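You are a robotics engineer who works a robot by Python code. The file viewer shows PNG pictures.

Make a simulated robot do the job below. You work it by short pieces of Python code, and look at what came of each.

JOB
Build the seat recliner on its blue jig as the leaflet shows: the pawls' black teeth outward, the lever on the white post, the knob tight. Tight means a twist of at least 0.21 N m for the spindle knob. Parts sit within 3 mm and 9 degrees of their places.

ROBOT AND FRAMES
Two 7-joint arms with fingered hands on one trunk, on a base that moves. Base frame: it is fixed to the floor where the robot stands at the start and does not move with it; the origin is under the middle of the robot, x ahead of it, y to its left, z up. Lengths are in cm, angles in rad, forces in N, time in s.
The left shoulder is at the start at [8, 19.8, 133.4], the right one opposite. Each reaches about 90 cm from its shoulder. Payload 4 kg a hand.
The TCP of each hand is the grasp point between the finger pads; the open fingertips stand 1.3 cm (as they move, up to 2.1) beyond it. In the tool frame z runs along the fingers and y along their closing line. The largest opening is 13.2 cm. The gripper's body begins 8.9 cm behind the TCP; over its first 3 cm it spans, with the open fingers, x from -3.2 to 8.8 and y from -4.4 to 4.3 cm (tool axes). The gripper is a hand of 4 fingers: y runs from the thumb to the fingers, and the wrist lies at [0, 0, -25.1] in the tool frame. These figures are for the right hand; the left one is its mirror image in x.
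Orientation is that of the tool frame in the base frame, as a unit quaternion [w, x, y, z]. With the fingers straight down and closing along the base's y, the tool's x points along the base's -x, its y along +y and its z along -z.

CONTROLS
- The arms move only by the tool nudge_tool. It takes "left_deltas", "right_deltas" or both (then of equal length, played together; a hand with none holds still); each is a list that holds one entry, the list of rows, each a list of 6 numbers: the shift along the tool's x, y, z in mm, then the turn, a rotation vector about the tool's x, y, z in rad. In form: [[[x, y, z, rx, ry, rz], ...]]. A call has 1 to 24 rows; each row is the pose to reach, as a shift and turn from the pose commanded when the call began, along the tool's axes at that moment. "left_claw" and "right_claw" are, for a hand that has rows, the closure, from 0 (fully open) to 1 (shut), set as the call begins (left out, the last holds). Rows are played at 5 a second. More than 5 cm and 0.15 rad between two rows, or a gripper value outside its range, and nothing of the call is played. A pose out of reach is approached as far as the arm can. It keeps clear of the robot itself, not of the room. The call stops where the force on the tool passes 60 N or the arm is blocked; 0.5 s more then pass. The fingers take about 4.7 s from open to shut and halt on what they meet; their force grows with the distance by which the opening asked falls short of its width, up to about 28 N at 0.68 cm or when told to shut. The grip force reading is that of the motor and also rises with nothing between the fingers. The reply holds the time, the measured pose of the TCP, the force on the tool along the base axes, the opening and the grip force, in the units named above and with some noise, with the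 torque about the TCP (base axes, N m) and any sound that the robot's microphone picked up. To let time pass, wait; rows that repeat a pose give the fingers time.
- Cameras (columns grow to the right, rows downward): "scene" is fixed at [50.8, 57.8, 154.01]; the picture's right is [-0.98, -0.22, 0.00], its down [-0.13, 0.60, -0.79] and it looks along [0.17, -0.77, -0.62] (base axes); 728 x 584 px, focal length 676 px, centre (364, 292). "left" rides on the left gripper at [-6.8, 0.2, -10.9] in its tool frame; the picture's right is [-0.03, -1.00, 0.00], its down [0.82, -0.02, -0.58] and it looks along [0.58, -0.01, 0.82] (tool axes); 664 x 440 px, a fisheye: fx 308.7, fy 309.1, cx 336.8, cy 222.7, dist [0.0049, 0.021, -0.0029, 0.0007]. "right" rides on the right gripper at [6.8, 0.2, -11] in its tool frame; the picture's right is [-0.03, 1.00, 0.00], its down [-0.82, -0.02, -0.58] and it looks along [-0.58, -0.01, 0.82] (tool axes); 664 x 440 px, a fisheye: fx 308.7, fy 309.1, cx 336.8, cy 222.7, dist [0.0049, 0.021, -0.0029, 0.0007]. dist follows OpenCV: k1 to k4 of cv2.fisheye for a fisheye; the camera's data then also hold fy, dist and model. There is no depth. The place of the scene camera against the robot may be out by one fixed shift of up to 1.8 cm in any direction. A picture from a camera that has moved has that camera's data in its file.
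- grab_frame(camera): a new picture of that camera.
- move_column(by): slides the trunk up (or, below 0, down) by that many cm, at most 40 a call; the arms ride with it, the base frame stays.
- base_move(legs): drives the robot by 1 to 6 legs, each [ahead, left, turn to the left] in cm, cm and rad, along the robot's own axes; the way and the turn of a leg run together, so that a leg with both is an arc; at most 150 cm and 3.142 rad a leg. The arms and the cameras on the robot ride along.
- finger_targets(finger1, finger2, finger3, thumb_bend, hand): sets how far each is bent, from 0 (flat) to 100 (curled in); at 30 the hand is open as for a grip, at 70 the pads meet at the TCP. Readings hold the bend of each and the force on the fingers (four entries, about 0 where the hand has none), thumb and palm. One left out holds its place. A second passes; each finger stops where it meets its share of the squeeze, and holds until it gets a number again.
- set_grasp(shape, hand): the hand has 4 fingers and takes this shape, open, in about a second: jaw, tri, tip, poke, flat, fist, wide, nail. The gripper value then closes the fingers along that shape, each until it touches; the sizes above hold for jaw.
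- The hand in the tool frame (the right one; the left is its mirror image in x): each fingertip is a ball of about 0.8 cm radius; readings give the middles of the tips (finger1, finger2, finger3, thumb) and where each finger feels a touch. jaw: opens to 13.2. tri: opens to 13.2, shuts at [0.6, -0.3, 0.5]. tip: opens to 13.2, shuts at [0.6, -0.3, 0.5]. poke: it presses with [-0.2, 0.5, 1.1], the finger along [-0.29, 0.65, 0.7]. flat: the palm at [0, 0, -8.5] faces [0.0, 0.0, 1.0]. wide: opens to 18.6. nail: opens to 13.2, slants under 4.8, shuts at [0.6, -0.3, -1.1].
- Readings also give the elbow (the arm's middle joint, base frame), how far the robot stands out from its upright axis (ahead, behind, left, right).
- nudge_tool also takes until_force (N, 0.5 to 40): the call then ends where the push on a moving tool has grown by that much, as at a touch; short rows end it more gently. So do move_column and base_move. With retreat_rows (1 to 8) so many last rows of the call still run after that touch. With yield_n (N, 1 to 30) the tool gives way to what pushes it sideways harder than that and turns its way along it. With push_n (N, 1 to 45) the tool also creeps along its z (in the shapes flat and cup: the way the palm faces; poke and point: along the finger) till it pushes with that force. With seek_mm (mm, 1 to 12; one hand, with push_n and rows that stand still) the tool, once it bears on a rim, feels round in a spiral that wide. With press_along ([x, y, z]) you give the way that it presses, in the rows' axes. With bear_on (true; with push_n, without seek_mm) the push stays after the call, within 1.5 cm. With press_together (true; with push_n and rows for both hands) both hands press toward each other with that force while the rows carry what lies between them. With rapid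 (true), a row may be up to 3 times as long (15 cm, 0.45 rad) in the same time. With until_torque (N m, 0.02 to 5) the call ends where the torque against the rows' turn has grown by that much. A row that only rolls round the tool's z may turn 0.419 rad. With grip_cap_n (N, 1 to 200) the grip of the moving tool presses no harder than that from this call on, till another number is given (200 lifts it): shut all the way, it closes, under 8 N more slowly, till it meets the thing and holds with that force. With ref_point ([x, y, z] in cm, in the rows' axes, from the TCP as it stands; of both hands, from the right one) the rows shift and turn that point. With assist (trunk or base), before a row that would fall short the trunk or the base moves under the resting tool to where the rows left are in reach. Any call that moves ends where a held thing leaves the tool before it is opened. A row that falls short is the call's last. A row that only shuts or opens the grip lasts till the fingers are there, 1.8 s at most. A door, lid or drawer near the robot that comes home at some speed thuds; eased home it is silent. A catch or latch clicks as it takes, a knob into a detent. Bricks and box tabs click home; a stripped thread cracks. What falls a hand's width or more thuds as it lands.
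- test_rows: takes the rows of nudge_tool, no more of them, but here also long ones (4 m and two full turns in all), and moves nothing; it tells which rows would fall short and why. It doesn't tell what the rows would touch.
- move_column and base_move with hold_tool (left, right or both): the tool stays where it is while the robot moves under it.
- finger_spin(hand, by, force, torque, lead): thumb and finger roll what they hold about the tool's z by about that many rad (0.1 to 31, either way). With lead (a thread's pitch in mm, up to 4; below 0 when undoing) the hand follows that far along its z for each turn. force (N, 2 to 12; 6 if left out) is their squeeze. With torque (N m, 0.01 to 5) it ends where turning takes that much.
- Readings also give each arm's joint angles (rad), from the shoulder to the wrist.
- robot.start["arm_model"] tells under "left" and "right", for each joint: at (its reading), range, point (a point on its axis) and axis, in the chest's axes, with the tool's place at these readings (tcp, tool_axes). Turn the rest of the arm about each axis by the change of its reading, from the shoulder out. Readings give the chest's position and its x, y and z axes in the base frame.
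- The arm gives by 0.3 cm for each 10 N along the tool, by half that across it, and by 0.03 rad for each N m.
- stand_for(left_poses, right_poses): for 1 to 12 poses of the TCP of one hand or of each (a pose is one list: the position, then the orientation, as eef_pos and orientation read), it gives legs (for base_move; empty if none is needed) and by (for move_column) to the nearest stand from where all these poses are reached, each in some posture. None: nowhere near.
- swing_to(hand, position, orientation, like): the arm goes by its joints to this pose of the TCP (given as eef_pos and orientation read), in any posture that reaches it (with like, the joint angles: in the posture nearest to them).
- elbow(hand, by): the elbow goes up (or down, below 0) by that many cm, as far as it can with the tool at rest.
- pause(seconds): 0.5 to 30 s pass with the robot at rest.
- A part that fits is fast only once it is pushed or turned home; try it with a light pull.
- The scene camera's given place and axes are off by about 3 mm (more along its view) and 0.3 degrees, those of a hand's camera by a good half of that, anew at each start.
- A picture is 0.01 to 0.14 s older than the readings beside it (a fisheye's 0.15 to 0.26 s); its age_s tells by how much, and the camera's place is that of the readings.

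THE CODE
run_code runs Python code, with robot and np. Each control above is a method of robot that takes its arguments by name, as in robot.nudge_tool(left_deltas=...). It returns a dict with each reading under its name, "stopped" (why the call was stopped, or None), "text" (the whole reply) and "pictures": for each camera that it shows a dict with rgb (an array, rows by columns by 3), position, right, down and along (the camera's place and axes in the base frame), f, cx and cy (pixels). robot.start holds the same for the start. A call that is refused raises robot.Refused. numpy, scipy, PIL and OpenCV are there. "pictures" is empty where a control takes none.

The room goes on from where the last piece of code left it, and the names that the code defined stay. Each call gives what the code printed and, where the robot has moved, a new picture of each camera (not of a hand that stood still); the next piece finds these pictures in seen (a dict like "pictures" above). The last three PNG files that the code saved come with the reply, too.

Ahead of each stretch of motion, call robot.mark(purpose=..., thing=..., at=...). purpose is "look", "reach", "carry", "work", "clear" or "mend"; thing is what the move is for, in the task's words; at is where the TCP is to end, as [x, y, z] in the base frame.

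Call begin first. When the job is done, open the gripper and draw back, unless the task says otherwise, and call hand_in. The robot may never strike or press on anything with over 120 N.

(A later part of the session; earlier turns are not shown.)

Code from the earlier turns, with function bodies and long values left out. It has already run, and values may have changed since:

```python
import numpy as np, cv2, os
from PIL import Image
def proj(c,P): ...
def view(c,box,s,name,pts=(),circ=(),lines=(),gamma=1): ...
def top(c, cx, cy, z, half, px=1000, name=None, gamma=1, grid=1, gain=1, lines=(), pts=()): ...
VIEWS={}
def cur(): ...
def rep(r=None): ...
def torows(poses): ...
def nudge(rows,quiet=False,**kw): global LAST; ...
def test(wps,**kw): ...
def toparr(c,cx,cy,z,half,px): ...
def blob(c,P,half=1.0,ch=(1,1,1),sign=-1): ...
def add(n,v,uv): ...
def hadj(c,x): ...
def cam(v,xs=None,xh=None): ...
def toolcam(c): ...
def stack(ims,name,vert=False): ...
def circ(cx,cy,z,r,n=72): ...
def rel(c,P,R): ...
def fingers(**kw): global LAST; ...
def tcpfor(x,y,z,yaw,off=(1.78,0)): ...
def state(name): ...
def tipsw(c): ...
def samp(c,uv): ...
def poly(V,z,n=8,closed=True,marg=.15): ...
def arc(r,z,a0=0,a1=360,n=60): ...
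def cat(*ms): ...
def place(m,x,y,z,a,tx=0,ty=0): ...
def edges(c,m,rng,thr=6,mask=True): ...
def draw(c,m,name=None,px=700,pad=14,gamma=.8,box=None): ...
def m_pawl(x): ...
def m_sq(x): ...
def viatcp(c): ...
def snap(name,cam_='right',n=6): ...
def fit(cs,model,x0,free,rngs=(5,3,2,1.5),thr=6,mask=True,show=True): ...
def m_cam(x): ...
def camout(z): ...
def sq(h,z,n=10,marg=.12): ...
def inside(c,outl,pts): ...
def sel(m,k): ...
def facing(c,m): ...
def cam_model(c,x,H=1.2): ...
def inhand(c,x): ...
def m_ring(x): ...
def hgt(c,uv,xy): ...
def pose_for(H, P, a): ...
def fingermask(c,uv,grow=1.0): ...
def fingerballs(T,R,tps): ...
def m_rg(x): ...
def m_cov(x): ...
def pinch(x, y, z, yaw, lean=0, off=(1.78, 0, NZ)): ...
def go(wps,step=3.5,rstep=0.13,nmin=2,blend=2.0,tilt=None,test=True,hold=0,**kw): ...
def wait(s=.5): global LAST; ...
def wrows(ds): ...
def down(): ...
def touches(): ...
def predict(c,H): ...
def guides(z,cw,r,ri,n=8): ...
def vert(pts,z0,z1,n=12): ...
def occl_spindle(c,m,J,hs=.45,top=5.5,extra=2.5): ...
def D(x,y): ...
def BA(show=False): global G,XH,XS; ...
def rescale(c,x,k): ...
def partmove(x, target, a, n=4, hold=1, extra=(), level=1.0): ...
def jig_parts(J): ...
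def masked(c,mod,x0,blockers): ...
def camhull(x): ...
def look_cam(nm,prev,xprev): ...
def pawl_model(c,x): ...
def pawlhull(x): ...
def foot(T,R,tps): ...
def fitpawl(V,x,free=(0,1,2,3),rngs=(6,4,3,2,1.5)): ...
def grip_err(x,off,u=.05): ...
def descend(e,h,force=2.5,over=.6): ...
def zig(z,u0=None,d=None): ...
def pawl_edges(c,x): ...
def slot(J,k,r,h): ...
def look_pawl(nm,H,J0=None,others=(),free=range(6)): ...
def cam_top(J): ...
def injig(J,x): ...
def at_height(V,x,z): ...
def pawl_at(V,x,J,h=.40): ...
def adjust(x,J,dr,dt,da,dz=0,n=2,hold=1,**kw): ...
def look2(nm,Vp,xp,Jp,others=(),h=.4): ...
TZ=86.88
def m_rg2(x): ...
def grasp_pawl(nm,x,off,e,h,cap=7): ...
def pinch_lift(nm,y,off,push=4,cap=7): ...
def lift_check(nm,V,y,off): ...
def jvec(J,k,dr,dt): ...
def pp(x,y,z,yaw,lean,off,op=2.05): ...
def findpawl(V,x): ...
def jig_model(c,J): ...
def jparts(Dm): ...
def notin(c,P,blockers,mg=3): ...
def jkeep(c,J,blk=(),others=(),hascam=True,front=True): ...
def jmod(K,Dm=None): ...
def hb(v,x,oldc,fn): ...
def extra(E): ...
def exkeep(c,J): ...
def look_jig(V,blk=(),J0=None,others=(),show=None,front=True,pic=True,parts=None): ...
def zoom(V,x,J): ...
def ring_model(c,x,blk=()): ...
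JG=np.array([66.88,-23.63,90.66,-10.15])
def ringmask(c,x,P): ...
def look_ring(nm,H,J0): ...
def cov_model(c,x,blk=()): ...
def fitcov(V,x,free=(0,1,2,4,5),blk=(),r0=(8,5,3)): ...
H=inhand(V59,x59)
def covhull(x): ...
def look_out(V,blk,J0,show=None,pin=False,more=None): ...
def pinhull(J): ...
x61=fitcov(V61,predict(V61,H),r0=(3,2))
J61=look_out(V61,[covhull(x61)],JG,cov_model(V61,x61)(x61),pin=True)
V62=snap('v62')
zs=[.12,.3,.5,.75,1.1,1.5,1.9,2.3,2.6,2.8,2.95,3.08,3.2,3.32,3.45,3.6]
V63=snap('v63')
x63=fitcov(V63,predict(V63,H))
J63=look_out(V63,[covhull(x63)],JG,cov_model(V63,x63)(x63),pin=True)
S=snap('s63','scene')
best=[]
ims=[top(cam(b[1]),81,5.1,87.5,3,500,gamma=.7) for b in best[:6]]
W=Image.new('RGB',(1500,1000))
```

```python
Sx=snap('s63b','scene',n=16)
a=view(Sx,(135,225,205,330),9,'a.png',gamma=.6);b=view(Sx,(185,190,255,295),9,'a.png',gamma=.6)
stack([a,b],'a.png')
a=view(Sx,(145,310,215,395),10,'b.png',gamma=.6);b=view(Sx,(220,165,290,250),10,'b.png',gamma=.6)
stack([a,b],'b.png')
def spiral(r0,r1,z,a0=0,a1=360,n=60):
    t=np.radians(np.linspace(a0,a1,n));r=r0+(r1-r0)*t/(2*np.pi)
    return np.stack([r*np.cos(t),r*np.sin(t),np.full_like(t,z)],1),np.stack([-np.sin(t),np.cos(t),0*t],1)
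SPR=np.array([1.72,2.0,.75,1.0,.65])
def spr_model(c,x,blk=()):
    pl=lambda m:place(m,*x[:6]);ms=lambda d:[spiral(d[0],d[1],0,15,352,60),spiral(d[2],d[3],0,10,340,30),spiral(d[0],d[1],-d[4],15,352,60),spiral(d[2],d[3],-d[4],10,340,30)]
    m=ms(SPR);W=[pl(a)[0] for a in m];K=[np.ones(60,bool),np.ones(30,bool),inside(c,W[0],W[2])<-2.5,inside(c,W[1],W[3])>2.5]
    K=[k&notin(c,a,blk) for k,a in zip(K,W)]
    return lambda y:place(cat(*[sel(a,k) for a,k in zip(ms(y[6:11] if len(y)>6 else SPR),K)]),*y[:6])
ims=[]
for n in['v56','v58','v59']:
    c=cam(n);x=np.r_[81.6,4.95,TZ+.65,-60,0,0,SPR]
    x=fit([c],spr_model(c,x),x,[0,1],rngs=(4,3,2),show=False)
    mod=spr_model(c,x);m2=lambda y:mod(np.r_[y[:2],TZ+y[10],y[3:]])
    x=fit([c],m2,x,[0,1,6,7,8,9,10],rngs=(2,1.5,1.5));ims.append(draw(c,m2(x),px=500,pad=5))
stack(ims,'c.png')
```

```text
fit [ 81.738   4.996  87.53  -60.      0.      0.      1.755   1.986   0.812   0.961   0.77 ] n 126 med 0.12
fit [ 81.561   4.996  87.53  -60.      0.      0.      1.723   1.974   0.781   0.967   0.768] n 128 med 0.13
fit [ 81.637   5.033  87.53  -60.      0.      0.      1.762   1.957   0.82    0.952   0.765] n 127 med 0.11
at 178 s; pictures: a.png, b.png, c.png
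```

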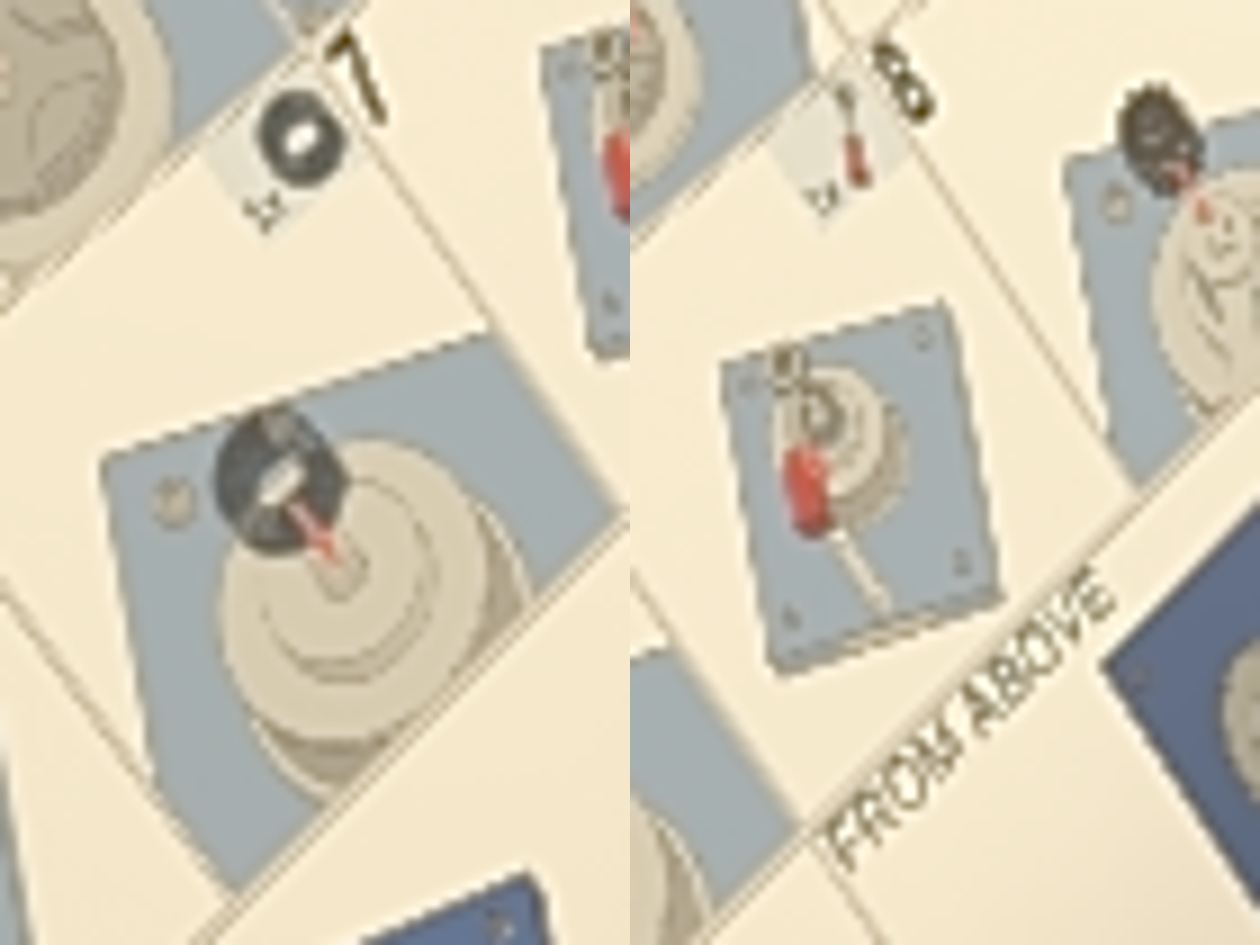

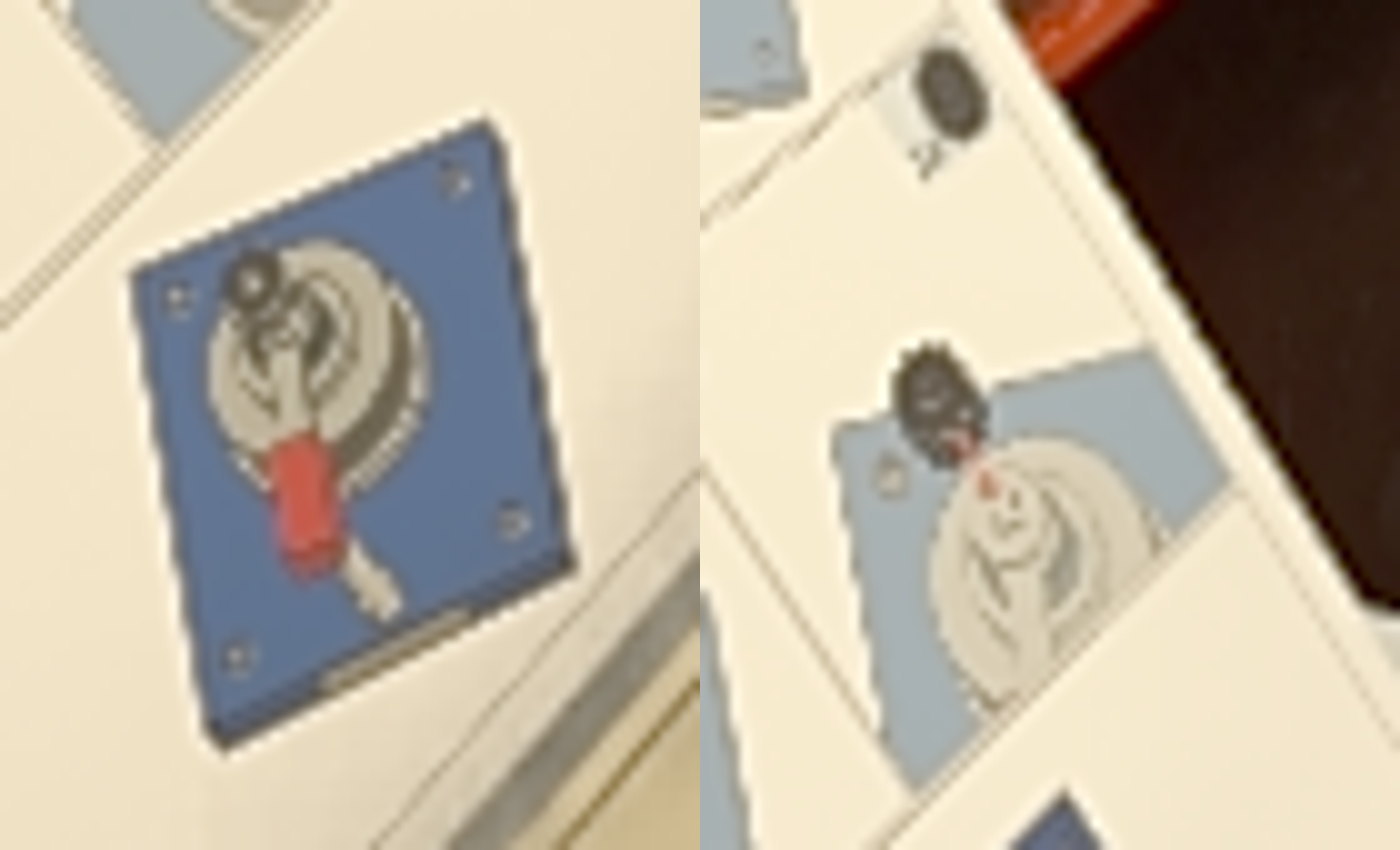

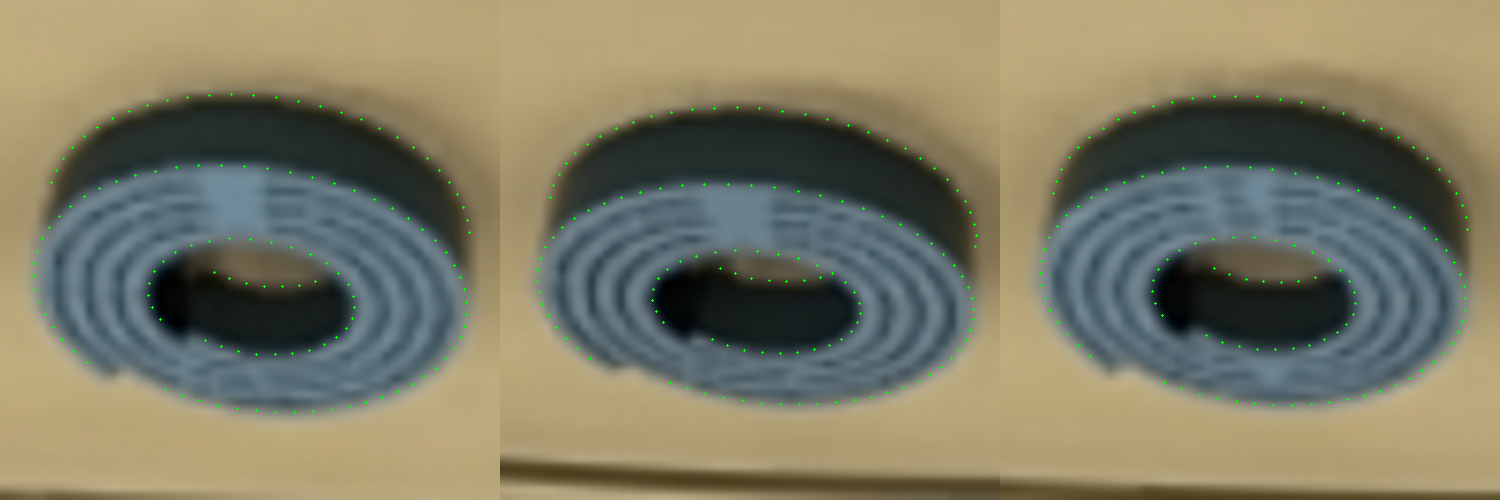

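```python
SPR=np.array([1.74,1.98,.79,.97,.78])
robot.mark(purpose='clear',thing='cover',at=[66.95,-23.6,97.3])
r=nudge(wrows([(0,0,0),(0,0,0),(0,0,.05),(0,0,.3),(0,0,1.0),(0,0,2.3),(0,0,3.9),(0,0,5.1),(0,0,5.6)]),right_claw=.645)
V64=snap('v64')
x64=fitcov(V64,np.r_[JG[:2],JG[2]+2.25,0,0,0],free=(0,1,2))
J64=look_out(V64,[covhull(x64)],JG,cov_model(V64,x64)(x64),pin=True)
print(x64[:3]-J64[:3],x64[3:])
print(test([(69,-19,99),(80,2,94),(81.6,5.0,89.3)]if 0 else [(69,-19,99,-10),(80,2,94,-10),(81.6,5.0,89.3,-10)]))
```

```text
t 181.4 stop: None | pos [67.05, -23.61, 97.28] yaw -9.4 z [-0.016 -0.001 -1.   ] F [-0.3, -0.3, -0.1] M [0.0, 0.0, -0.02] w 4.76 g 0.2
   tips [[1.72, 3.09, -1.06], [-1.83, 3.08, -1.04], [-1.79, -3.06, -0.95], [1.74, -3.15, -1.11]] ff [0.0, 0.1, 0.1, 0.0, 0.0, 0.0] q [0.935, -0.302, 1.171, 1.121, 2.005, 2.677, 0.159]
   >> right joints allow a turn about the tool's z of: [2.967, -3.316]
fit [ 66.992 -23.541  92.901   0.      0.      0.   ] n 180 med 0.15
fit [ 66.906 -23.551  90.765 -10.15    0.      0.   ] n 161 med 0.32
[0.086 0.01  2.136] [0. 0. 0.]
ok
at 181 s; pictures: scene, right, a.png
```

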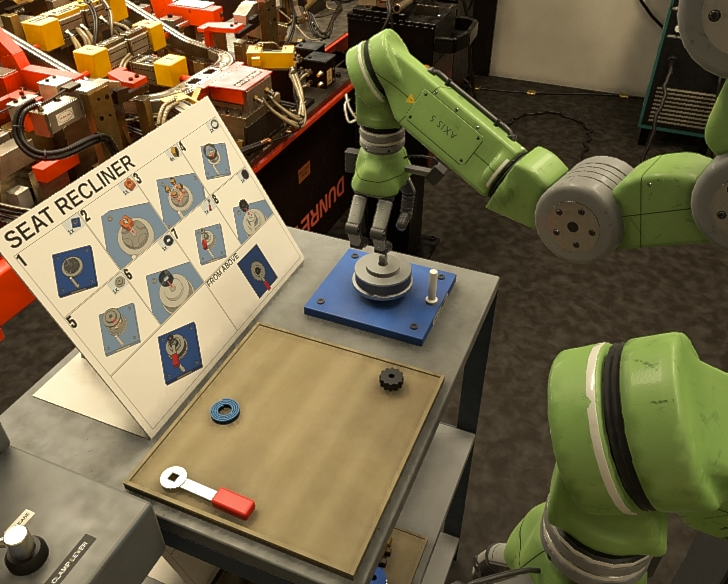

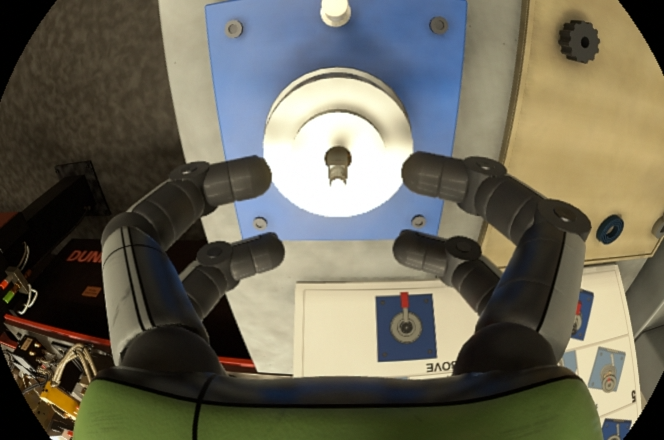

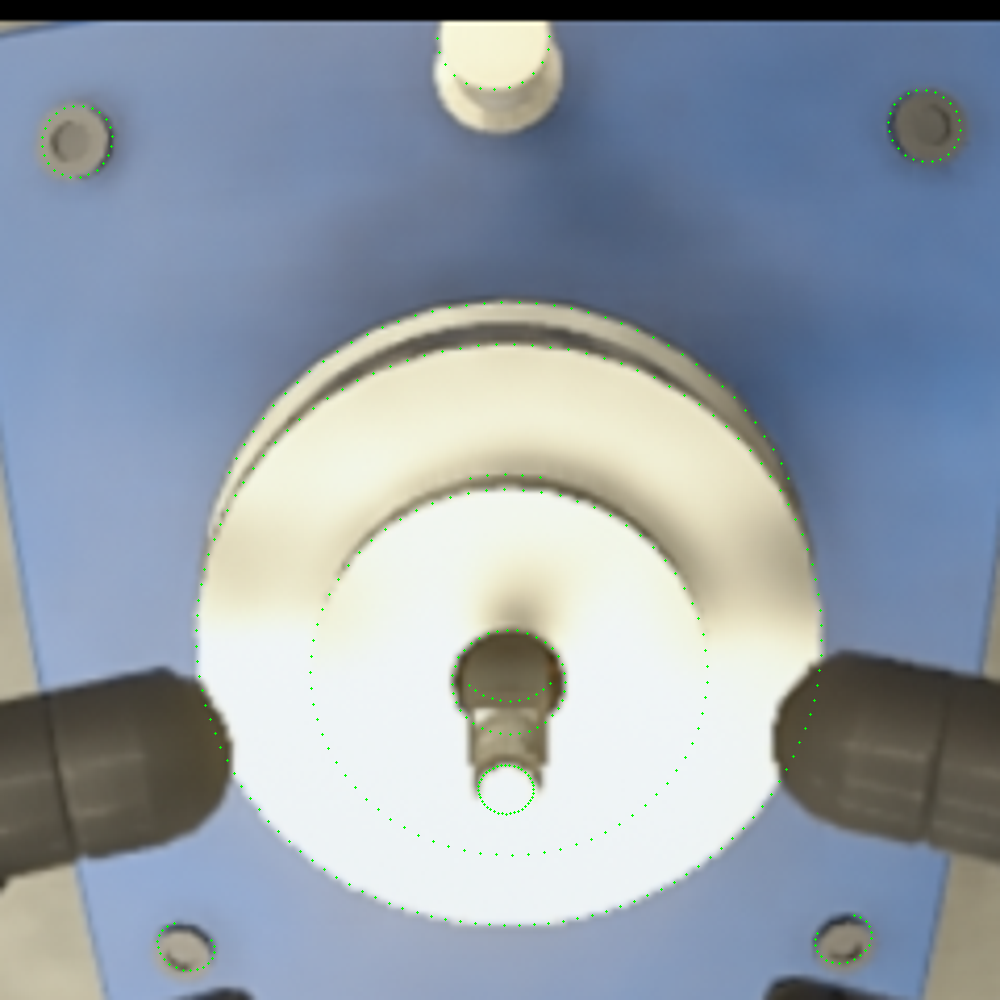

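```python
robot.mark(purpose='reach',thing='spiral spring',at=[81.6,5.0,86.55])
r=go([(69,-19,98.3,-10),(80.3,2.6,93.3,-10),(81.6,5.0,88.6,-10)],hold=2,right_claw=.72)
V65=snap('v65')
def fitspr(V,x,free=(0,1,2),blk=(),r0=(7,5,3)):
    x=fit([V],spr_model(V,x,blk),x,[0,1],rngs=r0,show=False);return fit([V],spr_model(V,x,blk),x,free,rngs=(2,1.5,1.5),thr=4)
x65=fitspr(V65,np.r_[81.6,5,TZ+.78,-60,0,0],free=(0,1))
draw(V65,spr_model(V65,x65)(x65),'a.png',px=800)
top(V65,81.6,5,TZ+.78,6,900,'b.png',lines=foot(*cur(),V65['tips']))
```

```text
t 184.5 stop: None | pos [81.73, 4.95, 88.6] yaw -10.0 z [-0.003  0.006 -1.   ] F [-0.3, 0.5, 0.1] M [0.0, 0.0, -0.02] w 3.66 g 0.0
   tips [[1.74, 2.52, -1.05], [-1.77, 2.68, -1.1], [-1.73, -2.58, -1.12], [1.86, -2.7, -1.15]] ff [0.0, 0.0, 0.1, 0.0, 0.0, 0.1] q [0.265, 0.386, 0.363, 0.988, 2.396, 2.161, 1.218]
   >> left_mean force: [0.44, 0.25, -0.01]
   >> right_mean force: [0.38, -0.01, -0.63]
   >> right joints allow a turn about the tool's z of: [1.745, -4.363]
fit [ 81.666   5.029  87.66  -60.      0.      0.   ] n 118 med 0.33
at 184 s; pictures: scene, right, a.png, b.png
```

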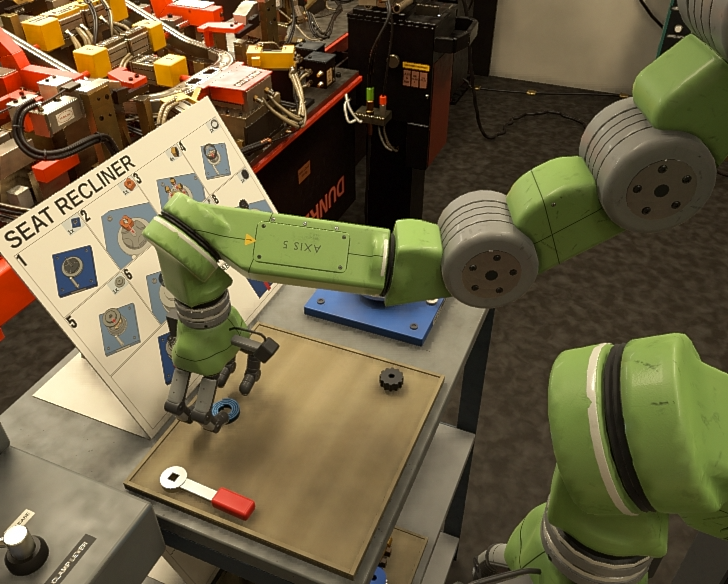

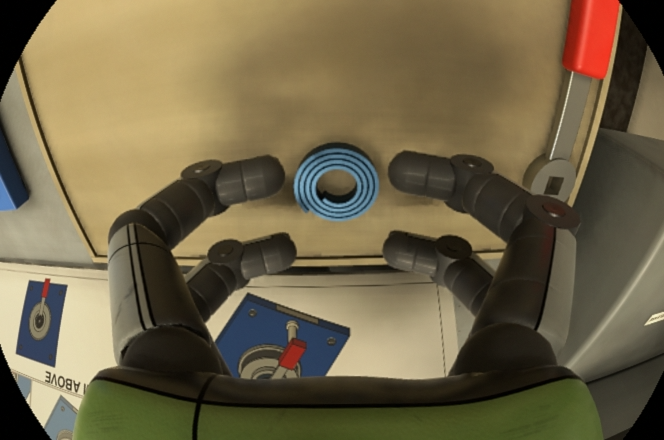

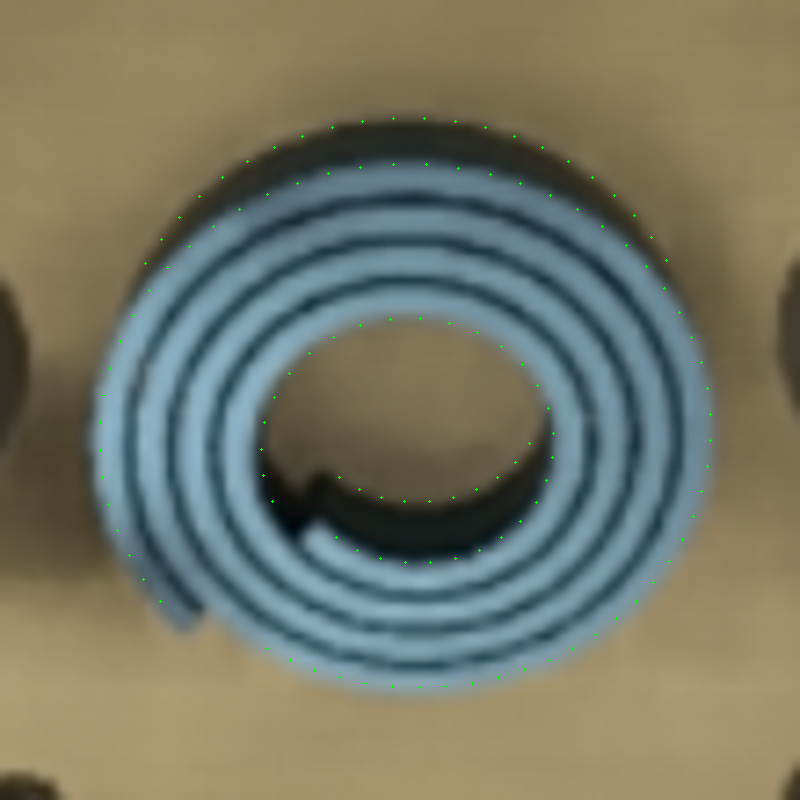

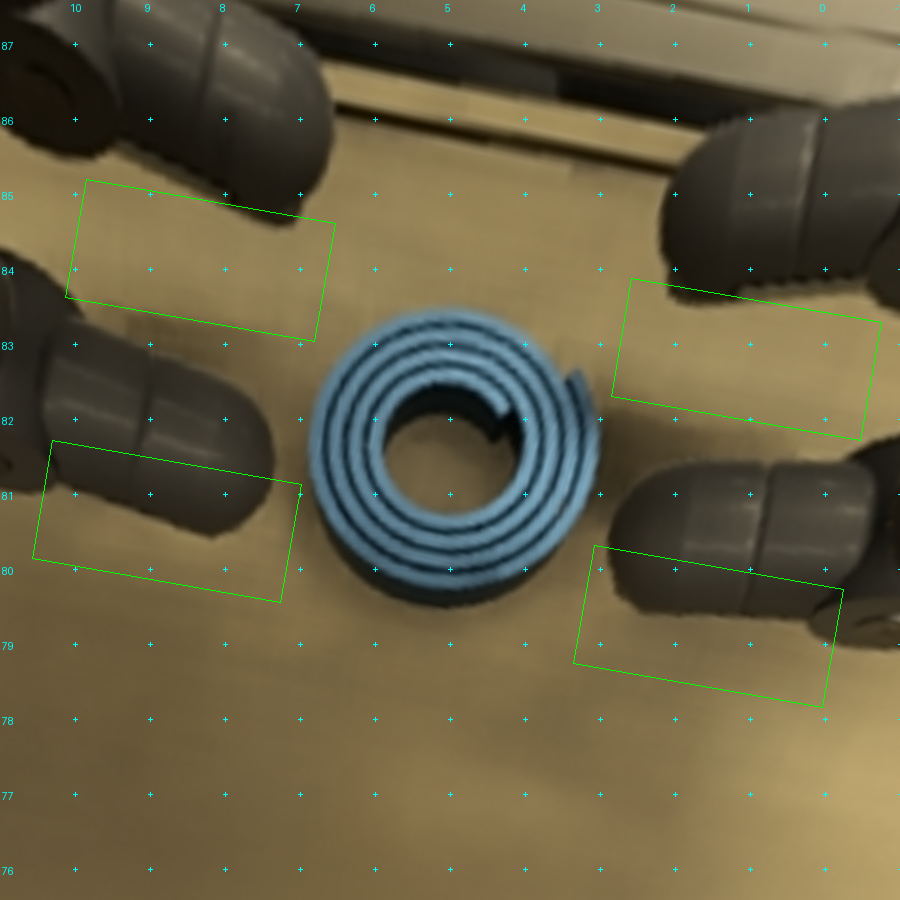

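```python
e=x65[:2]-V65['tcp'][:2];print(e)
r=descend(e+[0,-.02],2.05)
r=nudge([[0]*6]*1,push_n=3)
r=nudge([[0]*6]*4,right_claw=.95,grip_cap_n=9,push_n=3)
print(touches())
V66=snap('v66')
x66=fitspr(V66,x65,free=(0,1,2))
draw(V66,spr_model(V66,x66)(x66),'a.png',px=800,pad=40)
```

```text
[-0.064  0.079]
t 186.9 stop: stopped in row 10 (right hand): the force on the tool changed by as much as was asked; the commanded pose now lies on the row's line, as far along as the tool got | pos [81.49, 5.01, 86.58] yaw -10.0 z [-0.003  0.006 -1.   ] F [0.1, 0.5, -0.7] M [-0.01, -0.02, 0.0] w 3.69 g 0.1
   tips [[1.77, 2.72, -1.12], [-1.88, 2.6, -1.04], [-1.84, -2.7, -1.05], [1.86, -2.7, -1.15]] ff [0.1, 0.1, 0.1, 0.1, 0.1, 0.1] q [0.262, 0.4, 0.316, 0.97, 2.442, 2.082, 1.265]
   >> right joints allow a turn about the tool's z of: [1.745, -4.363]
   >> stopped in row 10 (right hand): the force on the tool changed by as much as was asked; the commanded pose now lies on the row's line, as far along as the tool got
t 187.5 stop: None | pos [81.47, 4.95, 86.53] yaw -10.0 z [-0.003  0.006 -1.   ] F [-0.6, -0.6, 2.4] M [0.02, 0.01, 0.03] w 3.72 g 0.0
   tips [[1.84, 2.61, -1.02], [-1.88, 2.6, -1.04], [-1.78, -2.65, -1.09], [1.86, -2.7, -1.15]] ff [1.1, 0.2, 1.0, 0.1, 0.1, 0.0] q [0.264, 0.398, 0.316, 0.972, 2.442, 2.082, 1.265]
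   >> right_touch: [[1.62, 2.16, -0.34], -, [-2.12, -2.13, -0.3], -]
   >> right joints allow a turn about the tool's z of: [1.745, -4.363]
t 189.1 stop: None | pos [81.39, 4.93, 86.62] yaw -10.0 z [-0.002  0.004 -1.   ] F [-0.9, 0.5, 1.2] M [-0.05, -0.02, 0.0] w 2.11 g 9.2
   tips [[1.86, 1.56, -1.14], [-1.82, 1.57, -1.17], [-1.79, -1.86, -1.2], [1.89, -1.91, -1.19]] ff [9.0, 5.9, 12.2, 0.0, 4.3, 0.0] q [0.262, 0.4, 0.314, 0.97, 2.443, 2.077, 1.269]
   >> left_mean force: [0.06, 0.11, -0.17]
   >> right_mean force: [0.08, 0.1, 2.01]
   >> right_touch: [[1.44, 1.08, -0.5], [-1.37, 1.11, -0.6], [-1.46, -1.5, -0.54], [1.36, -1.4, -0.52]]
   >> right joints allow a turn about the tool's z of: [1.745, -4.363]
[array([80.16,  6.24, 87.13]), array([82.93,  5.78, 87.22]), array([82.57,  3.2 , 87.15]), array([79.81,  3.78, 87.14])]
fit [ 81.515   5.03   87.664 -60.      0.      0.   ] n 66 med 0.87
at 189 s; pictures: scene, right, a.png
```

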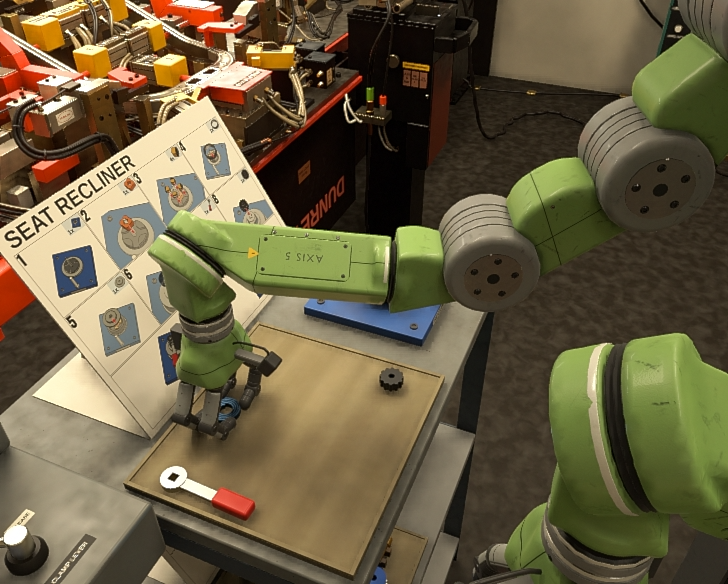

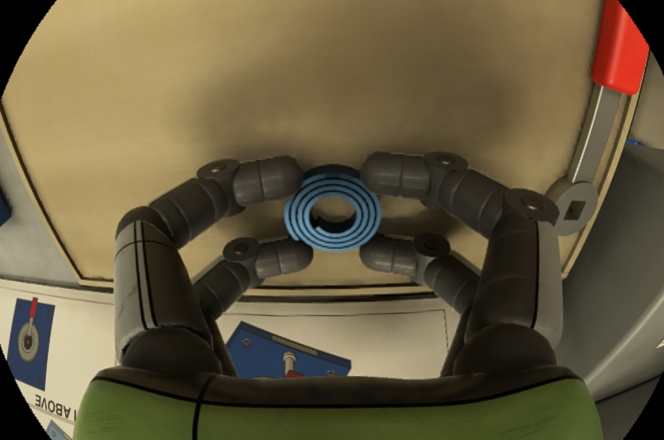

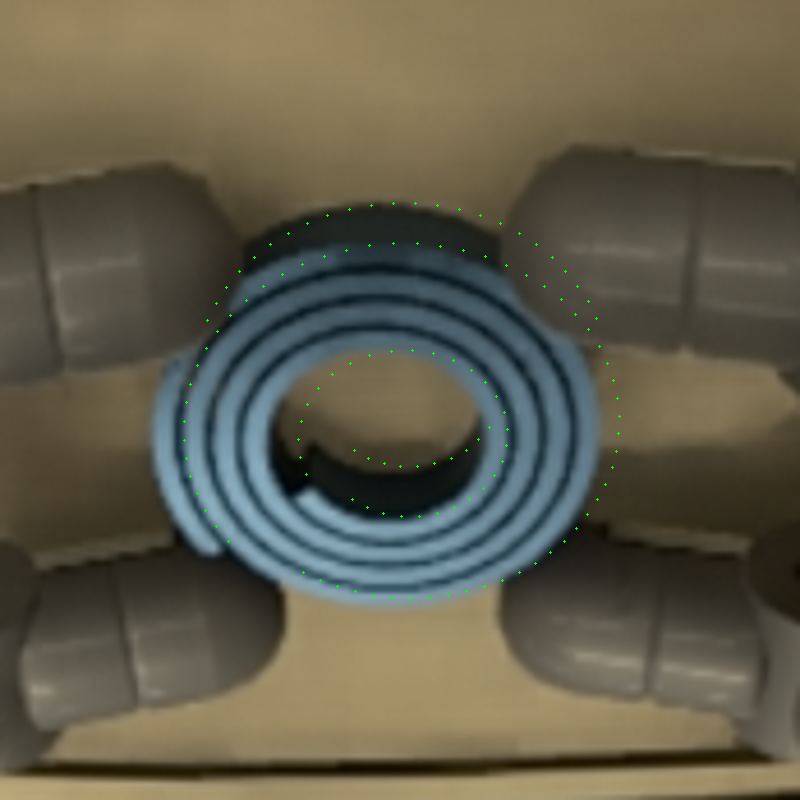

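```python
x66=fitspr(V66,x66+[0,-.23,0,0,0,0],r0=(2,2));H=inhand(V66,x66);print(H[0])
robot.mark(purpose='carry',thing='spiral spring',at=[66.9,-23.5,92.6])
r=nudge(wrows([(0,0,.4),(0,0,1.1),(-.05,-.1,1.9),(-.15,-.3,2.7)]))
V67=snap('v67')
x67=fitspr(V67,predict(V67,H),free=(0,1,2,4,5),r0=(2,2));print(inhand(V67,x67)[0])
draw(V67,spr_model(V67,x67)(x67),'a.png',px=800,pad=40)
```

```text
fit [ 81.342   4.848  87.935 -60.      0.      0.   ] n 83 med 0.17
[ 0.036 -0.084 -1.315]
t 190.2 stop: None | pos [81.25, 4.71, 89.11] yaw -10.0 z [-0.001  0.006 -1.   ] F [0.6, 1.1, -0.2] M [-0.02, 0.03, -0.04] w 2.1 g 8.9
   tips [[1.86, 1.56, -1.14], [-1.82, 1.57, -1.17], [-1.8, -1.88, -1.1], [1.89, -1.91, -1.19]] ff [8.9, 6.0, 9.7, 0.0, 4.6, 0.0] q [0.267, 0.363, 0.386, 1.009, 2.377, 2.192, 1.197]
   >> right_touch: [[1.46, 1.13, -0.45], [-1.49, 1.05, -0.6], [-1.4, -1.47, -0.48], [1.3, -1.44, -0.55]]
   >> right joints allow a turn about the tool's z of: [1.745, -4.363]
fit [ 81.216   4.605  90.385 -60.      1.654  -0.744] n 84 med 0.19
[ 0.018 -0.102 -1.276]
at 190 s; pictures: scene, right, a.png
```

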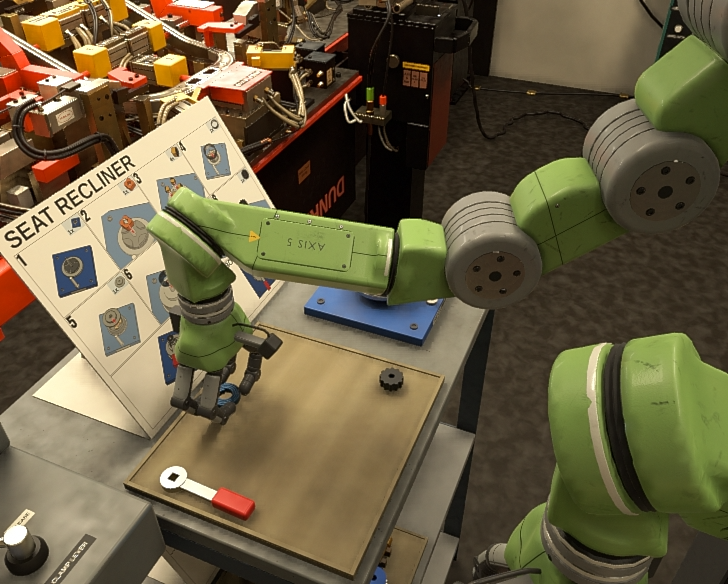

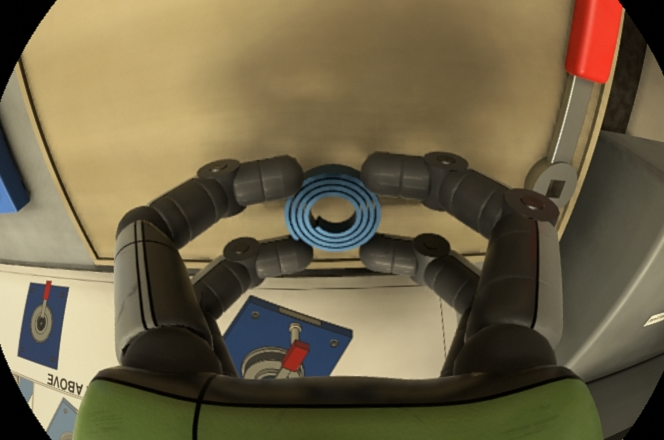

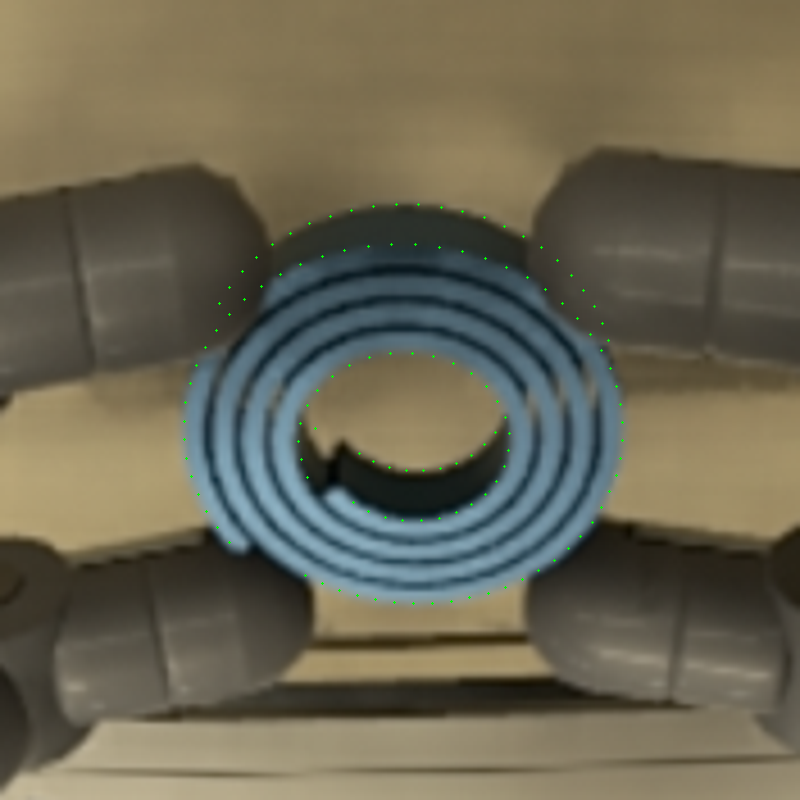

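```python
x=np.r_[x66[:2]+[.14,-.02],V66['tcp'][2]+1.1,-60,0,0,SPR*1.02]
x=fit([V66],spr_model(V66,x),x,[0,1,6,7,8,9,10],rngs=(2,1.5,1.5));SPR=x[6:].copy()
H=inhand(V66,x[:6]);print(H[0])
w,tl=pose_for(H,[66.88,-23.6,97.4],-60);print(w,tl)
r=go([(78.5,-1,95.5,-10),(70,-17,98.3,w[3]),(w[0],w[1],97.9,w[3]),w],tilt=tl,hold=2,blend=1.5)
V68=snap('v68')
def sprhull(x):return place(cat(arc(2.05,0),arc(2.05,-.8)),*x[:6])[0]
CV=np.r_[JG[:2],JG[2]+2.23,0,0,0]
x68=fitspr(V68,predict(V68,H),free=(0,1,2),r0=(2,2))
J68=look_out(V68,[covhull(CV),sprhull(x68)],JG,spr_model(V68,x68)(x68),pin=False)
c68=fitcov(V68,np.r_[J68[:2],J68[2]+2.23,0,0,0],free=(0,1),blk=[sprhull(x68)],r0=(4,3))
print(x68[:3]-J68[:3],x68[:3]-c68[:3])
draw(V68,cat(spr_model(V68,x68)(x68),cov_model(V68,c68)(c68),place(arc(.3,5.365),*J68)),'b.png',px=900)
```

```text
fit [ 81.485   4.815  87.72  -60.      0.      0.      1.772   2.027   0.792   1.049   0.781] n 83 med 0.11
[-0.111 -0.093 -1.101]
[66.78469982387413, -23.484666094793003, 96.30000000000001, -9.98416233218328] [0.004 0.002 0.   ]
t 193.1 stop: None | pos [66.85, -23.56, 96.42] yaw -10.0 z [-0.004  0.    -1.   ] F [0.2, 0.7, -1.1] M [0.01, 0.03, -0.02] w 2.1 g 9.4
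   tips [[1.86, 1.56, -1.14], [-1.82, 1.57, -1.17], [-1.8, -1.88, -1.1], [1.89, -1.91, -1.19]] ff [9.2, 6.3, 10.3, 0.0, 5.4, 0.0] q [0.941, -0.291, 1.08, 1.203, 2.032, 2.655, 0.185]
   >> left_mean force: [0.08, 0.18, -0.36]
   >> right_mean force: [0.09, -0.3, -0.68]
   >> right_touch: [[1.43, 1.15, -0.49], [-1.35, 1.15, -0.49], [-1.33, -1.44, -0.53], [1.26, -1.43, -0.58]]
   >> right joints allow a turn about the tool's z of: [2.967, -3.491]
fit [ 66.932 -23.676  97.526 -60.     -0.218   0.134] n 82 med 0.22
fit [ 66.878 -23.632  90.709 -10.15    0.      0.   ] n 135 med 0.37
fit [ 66.945 -23.537  92.939   0.      0.      0.   ] n 104 med 0.35
[ 0.054 -0.044  6.817] [-0.013 -0.139  4.587]
at 193 s; pictures: scene, right, a.png, b.png
```

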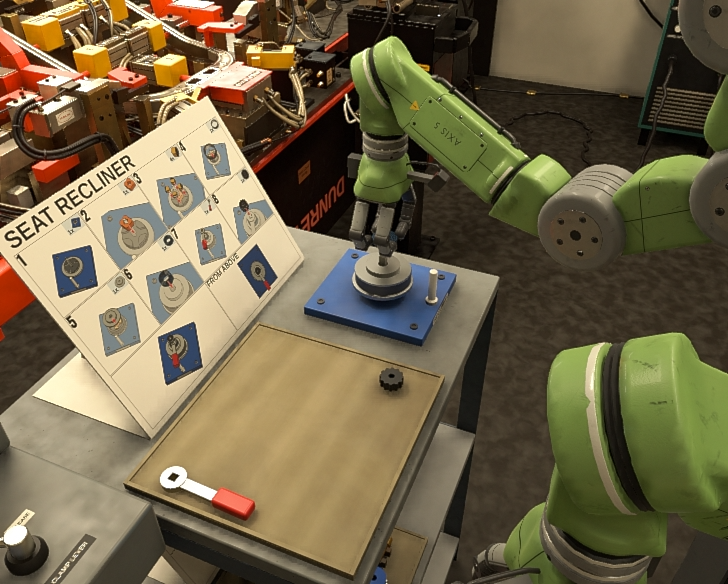

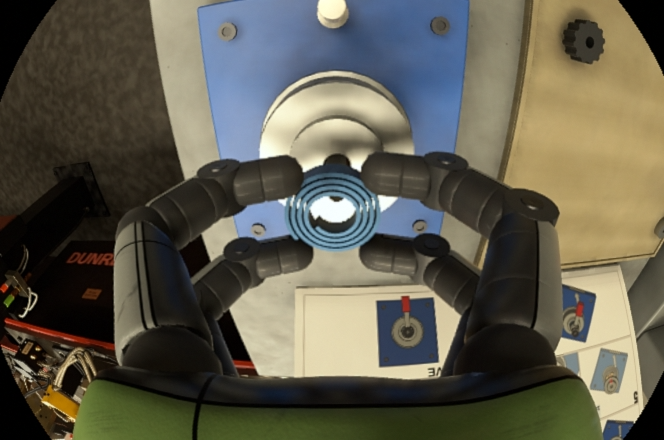

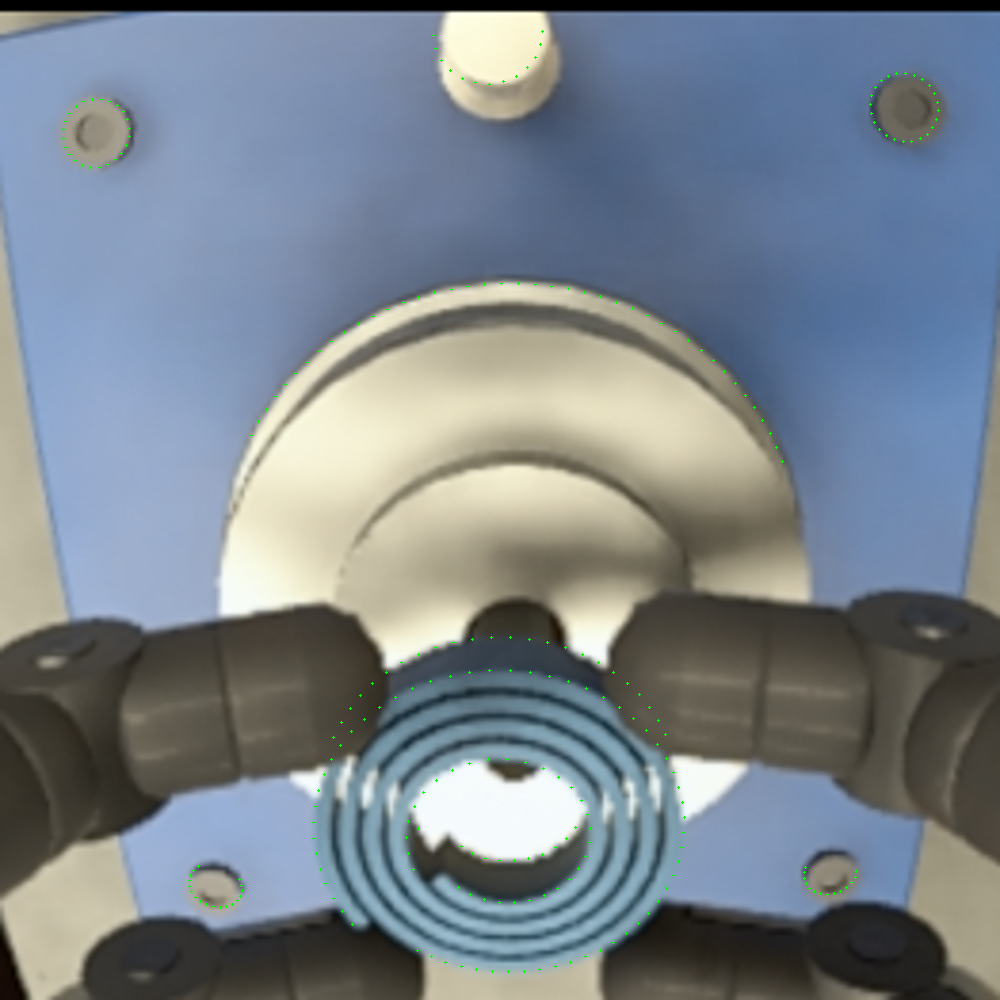

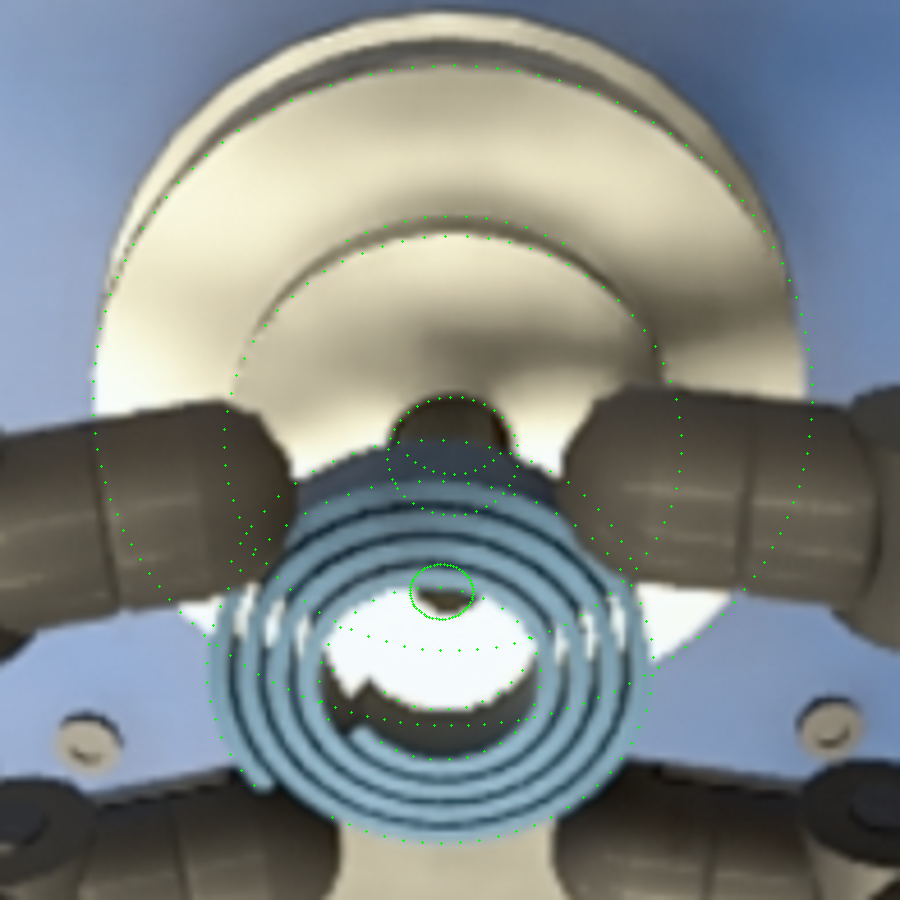

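```python
r=descend([-.08,.10],3.79,force=3.5)
V69=snap('v69')
x69=fitspr(V69,predict(V69,H),free=(0,1,2),r0=(2,2))
J69=look_out(V69,[covhull(CV),sprhull(x69)],JG,spr_model(V69,x69)(x69),pin=True)
print(x69[:3]-J69[:3])
```

```text
t 195.0 stop: stopped in row 7 (right hand): the force on the tool changed by as much as was asked; the commanded pose now lies on the row's line, as far along as the tool got | pos [66.95, -23.47, 93.92] yaw -10.0 z [-0.004 -0.002 -1.   ] F [0.4, -0.4, -0.3] M [0.02, 0.02, 0.01] w 2.16 g 8.8
   tips [[1.86, 1.56, -1.14], [-1.82, 1.57, -1.17], [-1.8, -1.88, -1.1], [1.89, -1.91, -1.19]] ff [9.7, 6.8, 11.2, 0.0, 5.6, 0.1] q [0.937, -0.262, 0.963, 1.255, 2.105, 2.564, 0.262]
   >> right_touch: [[1.45, 1.12, -0.46], [-1.38, 1.13, -0.51], [-1.35, -1.38, -0.45], [1.28, -1.55, -0.61]]
   >> right joints allow a turn about the tool's z of: [2.967, -3.491]
   >> stopped in row 7 (right hand): the force on the tool changed by as much as was asked; the commanded pose now lies on the row's line, as far along as the tool got
fit [ 67.074 -23.596  94.971 -59.999  -0.333   0.144] n 76 med 0.22
fit [ 66.999 -23.576  90.692 -10.15    0.      0.   ] n 134 med 0.33
[ 0.075 -0.02   4.279]
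at 195 s; pictures: scene, right, a.png
```

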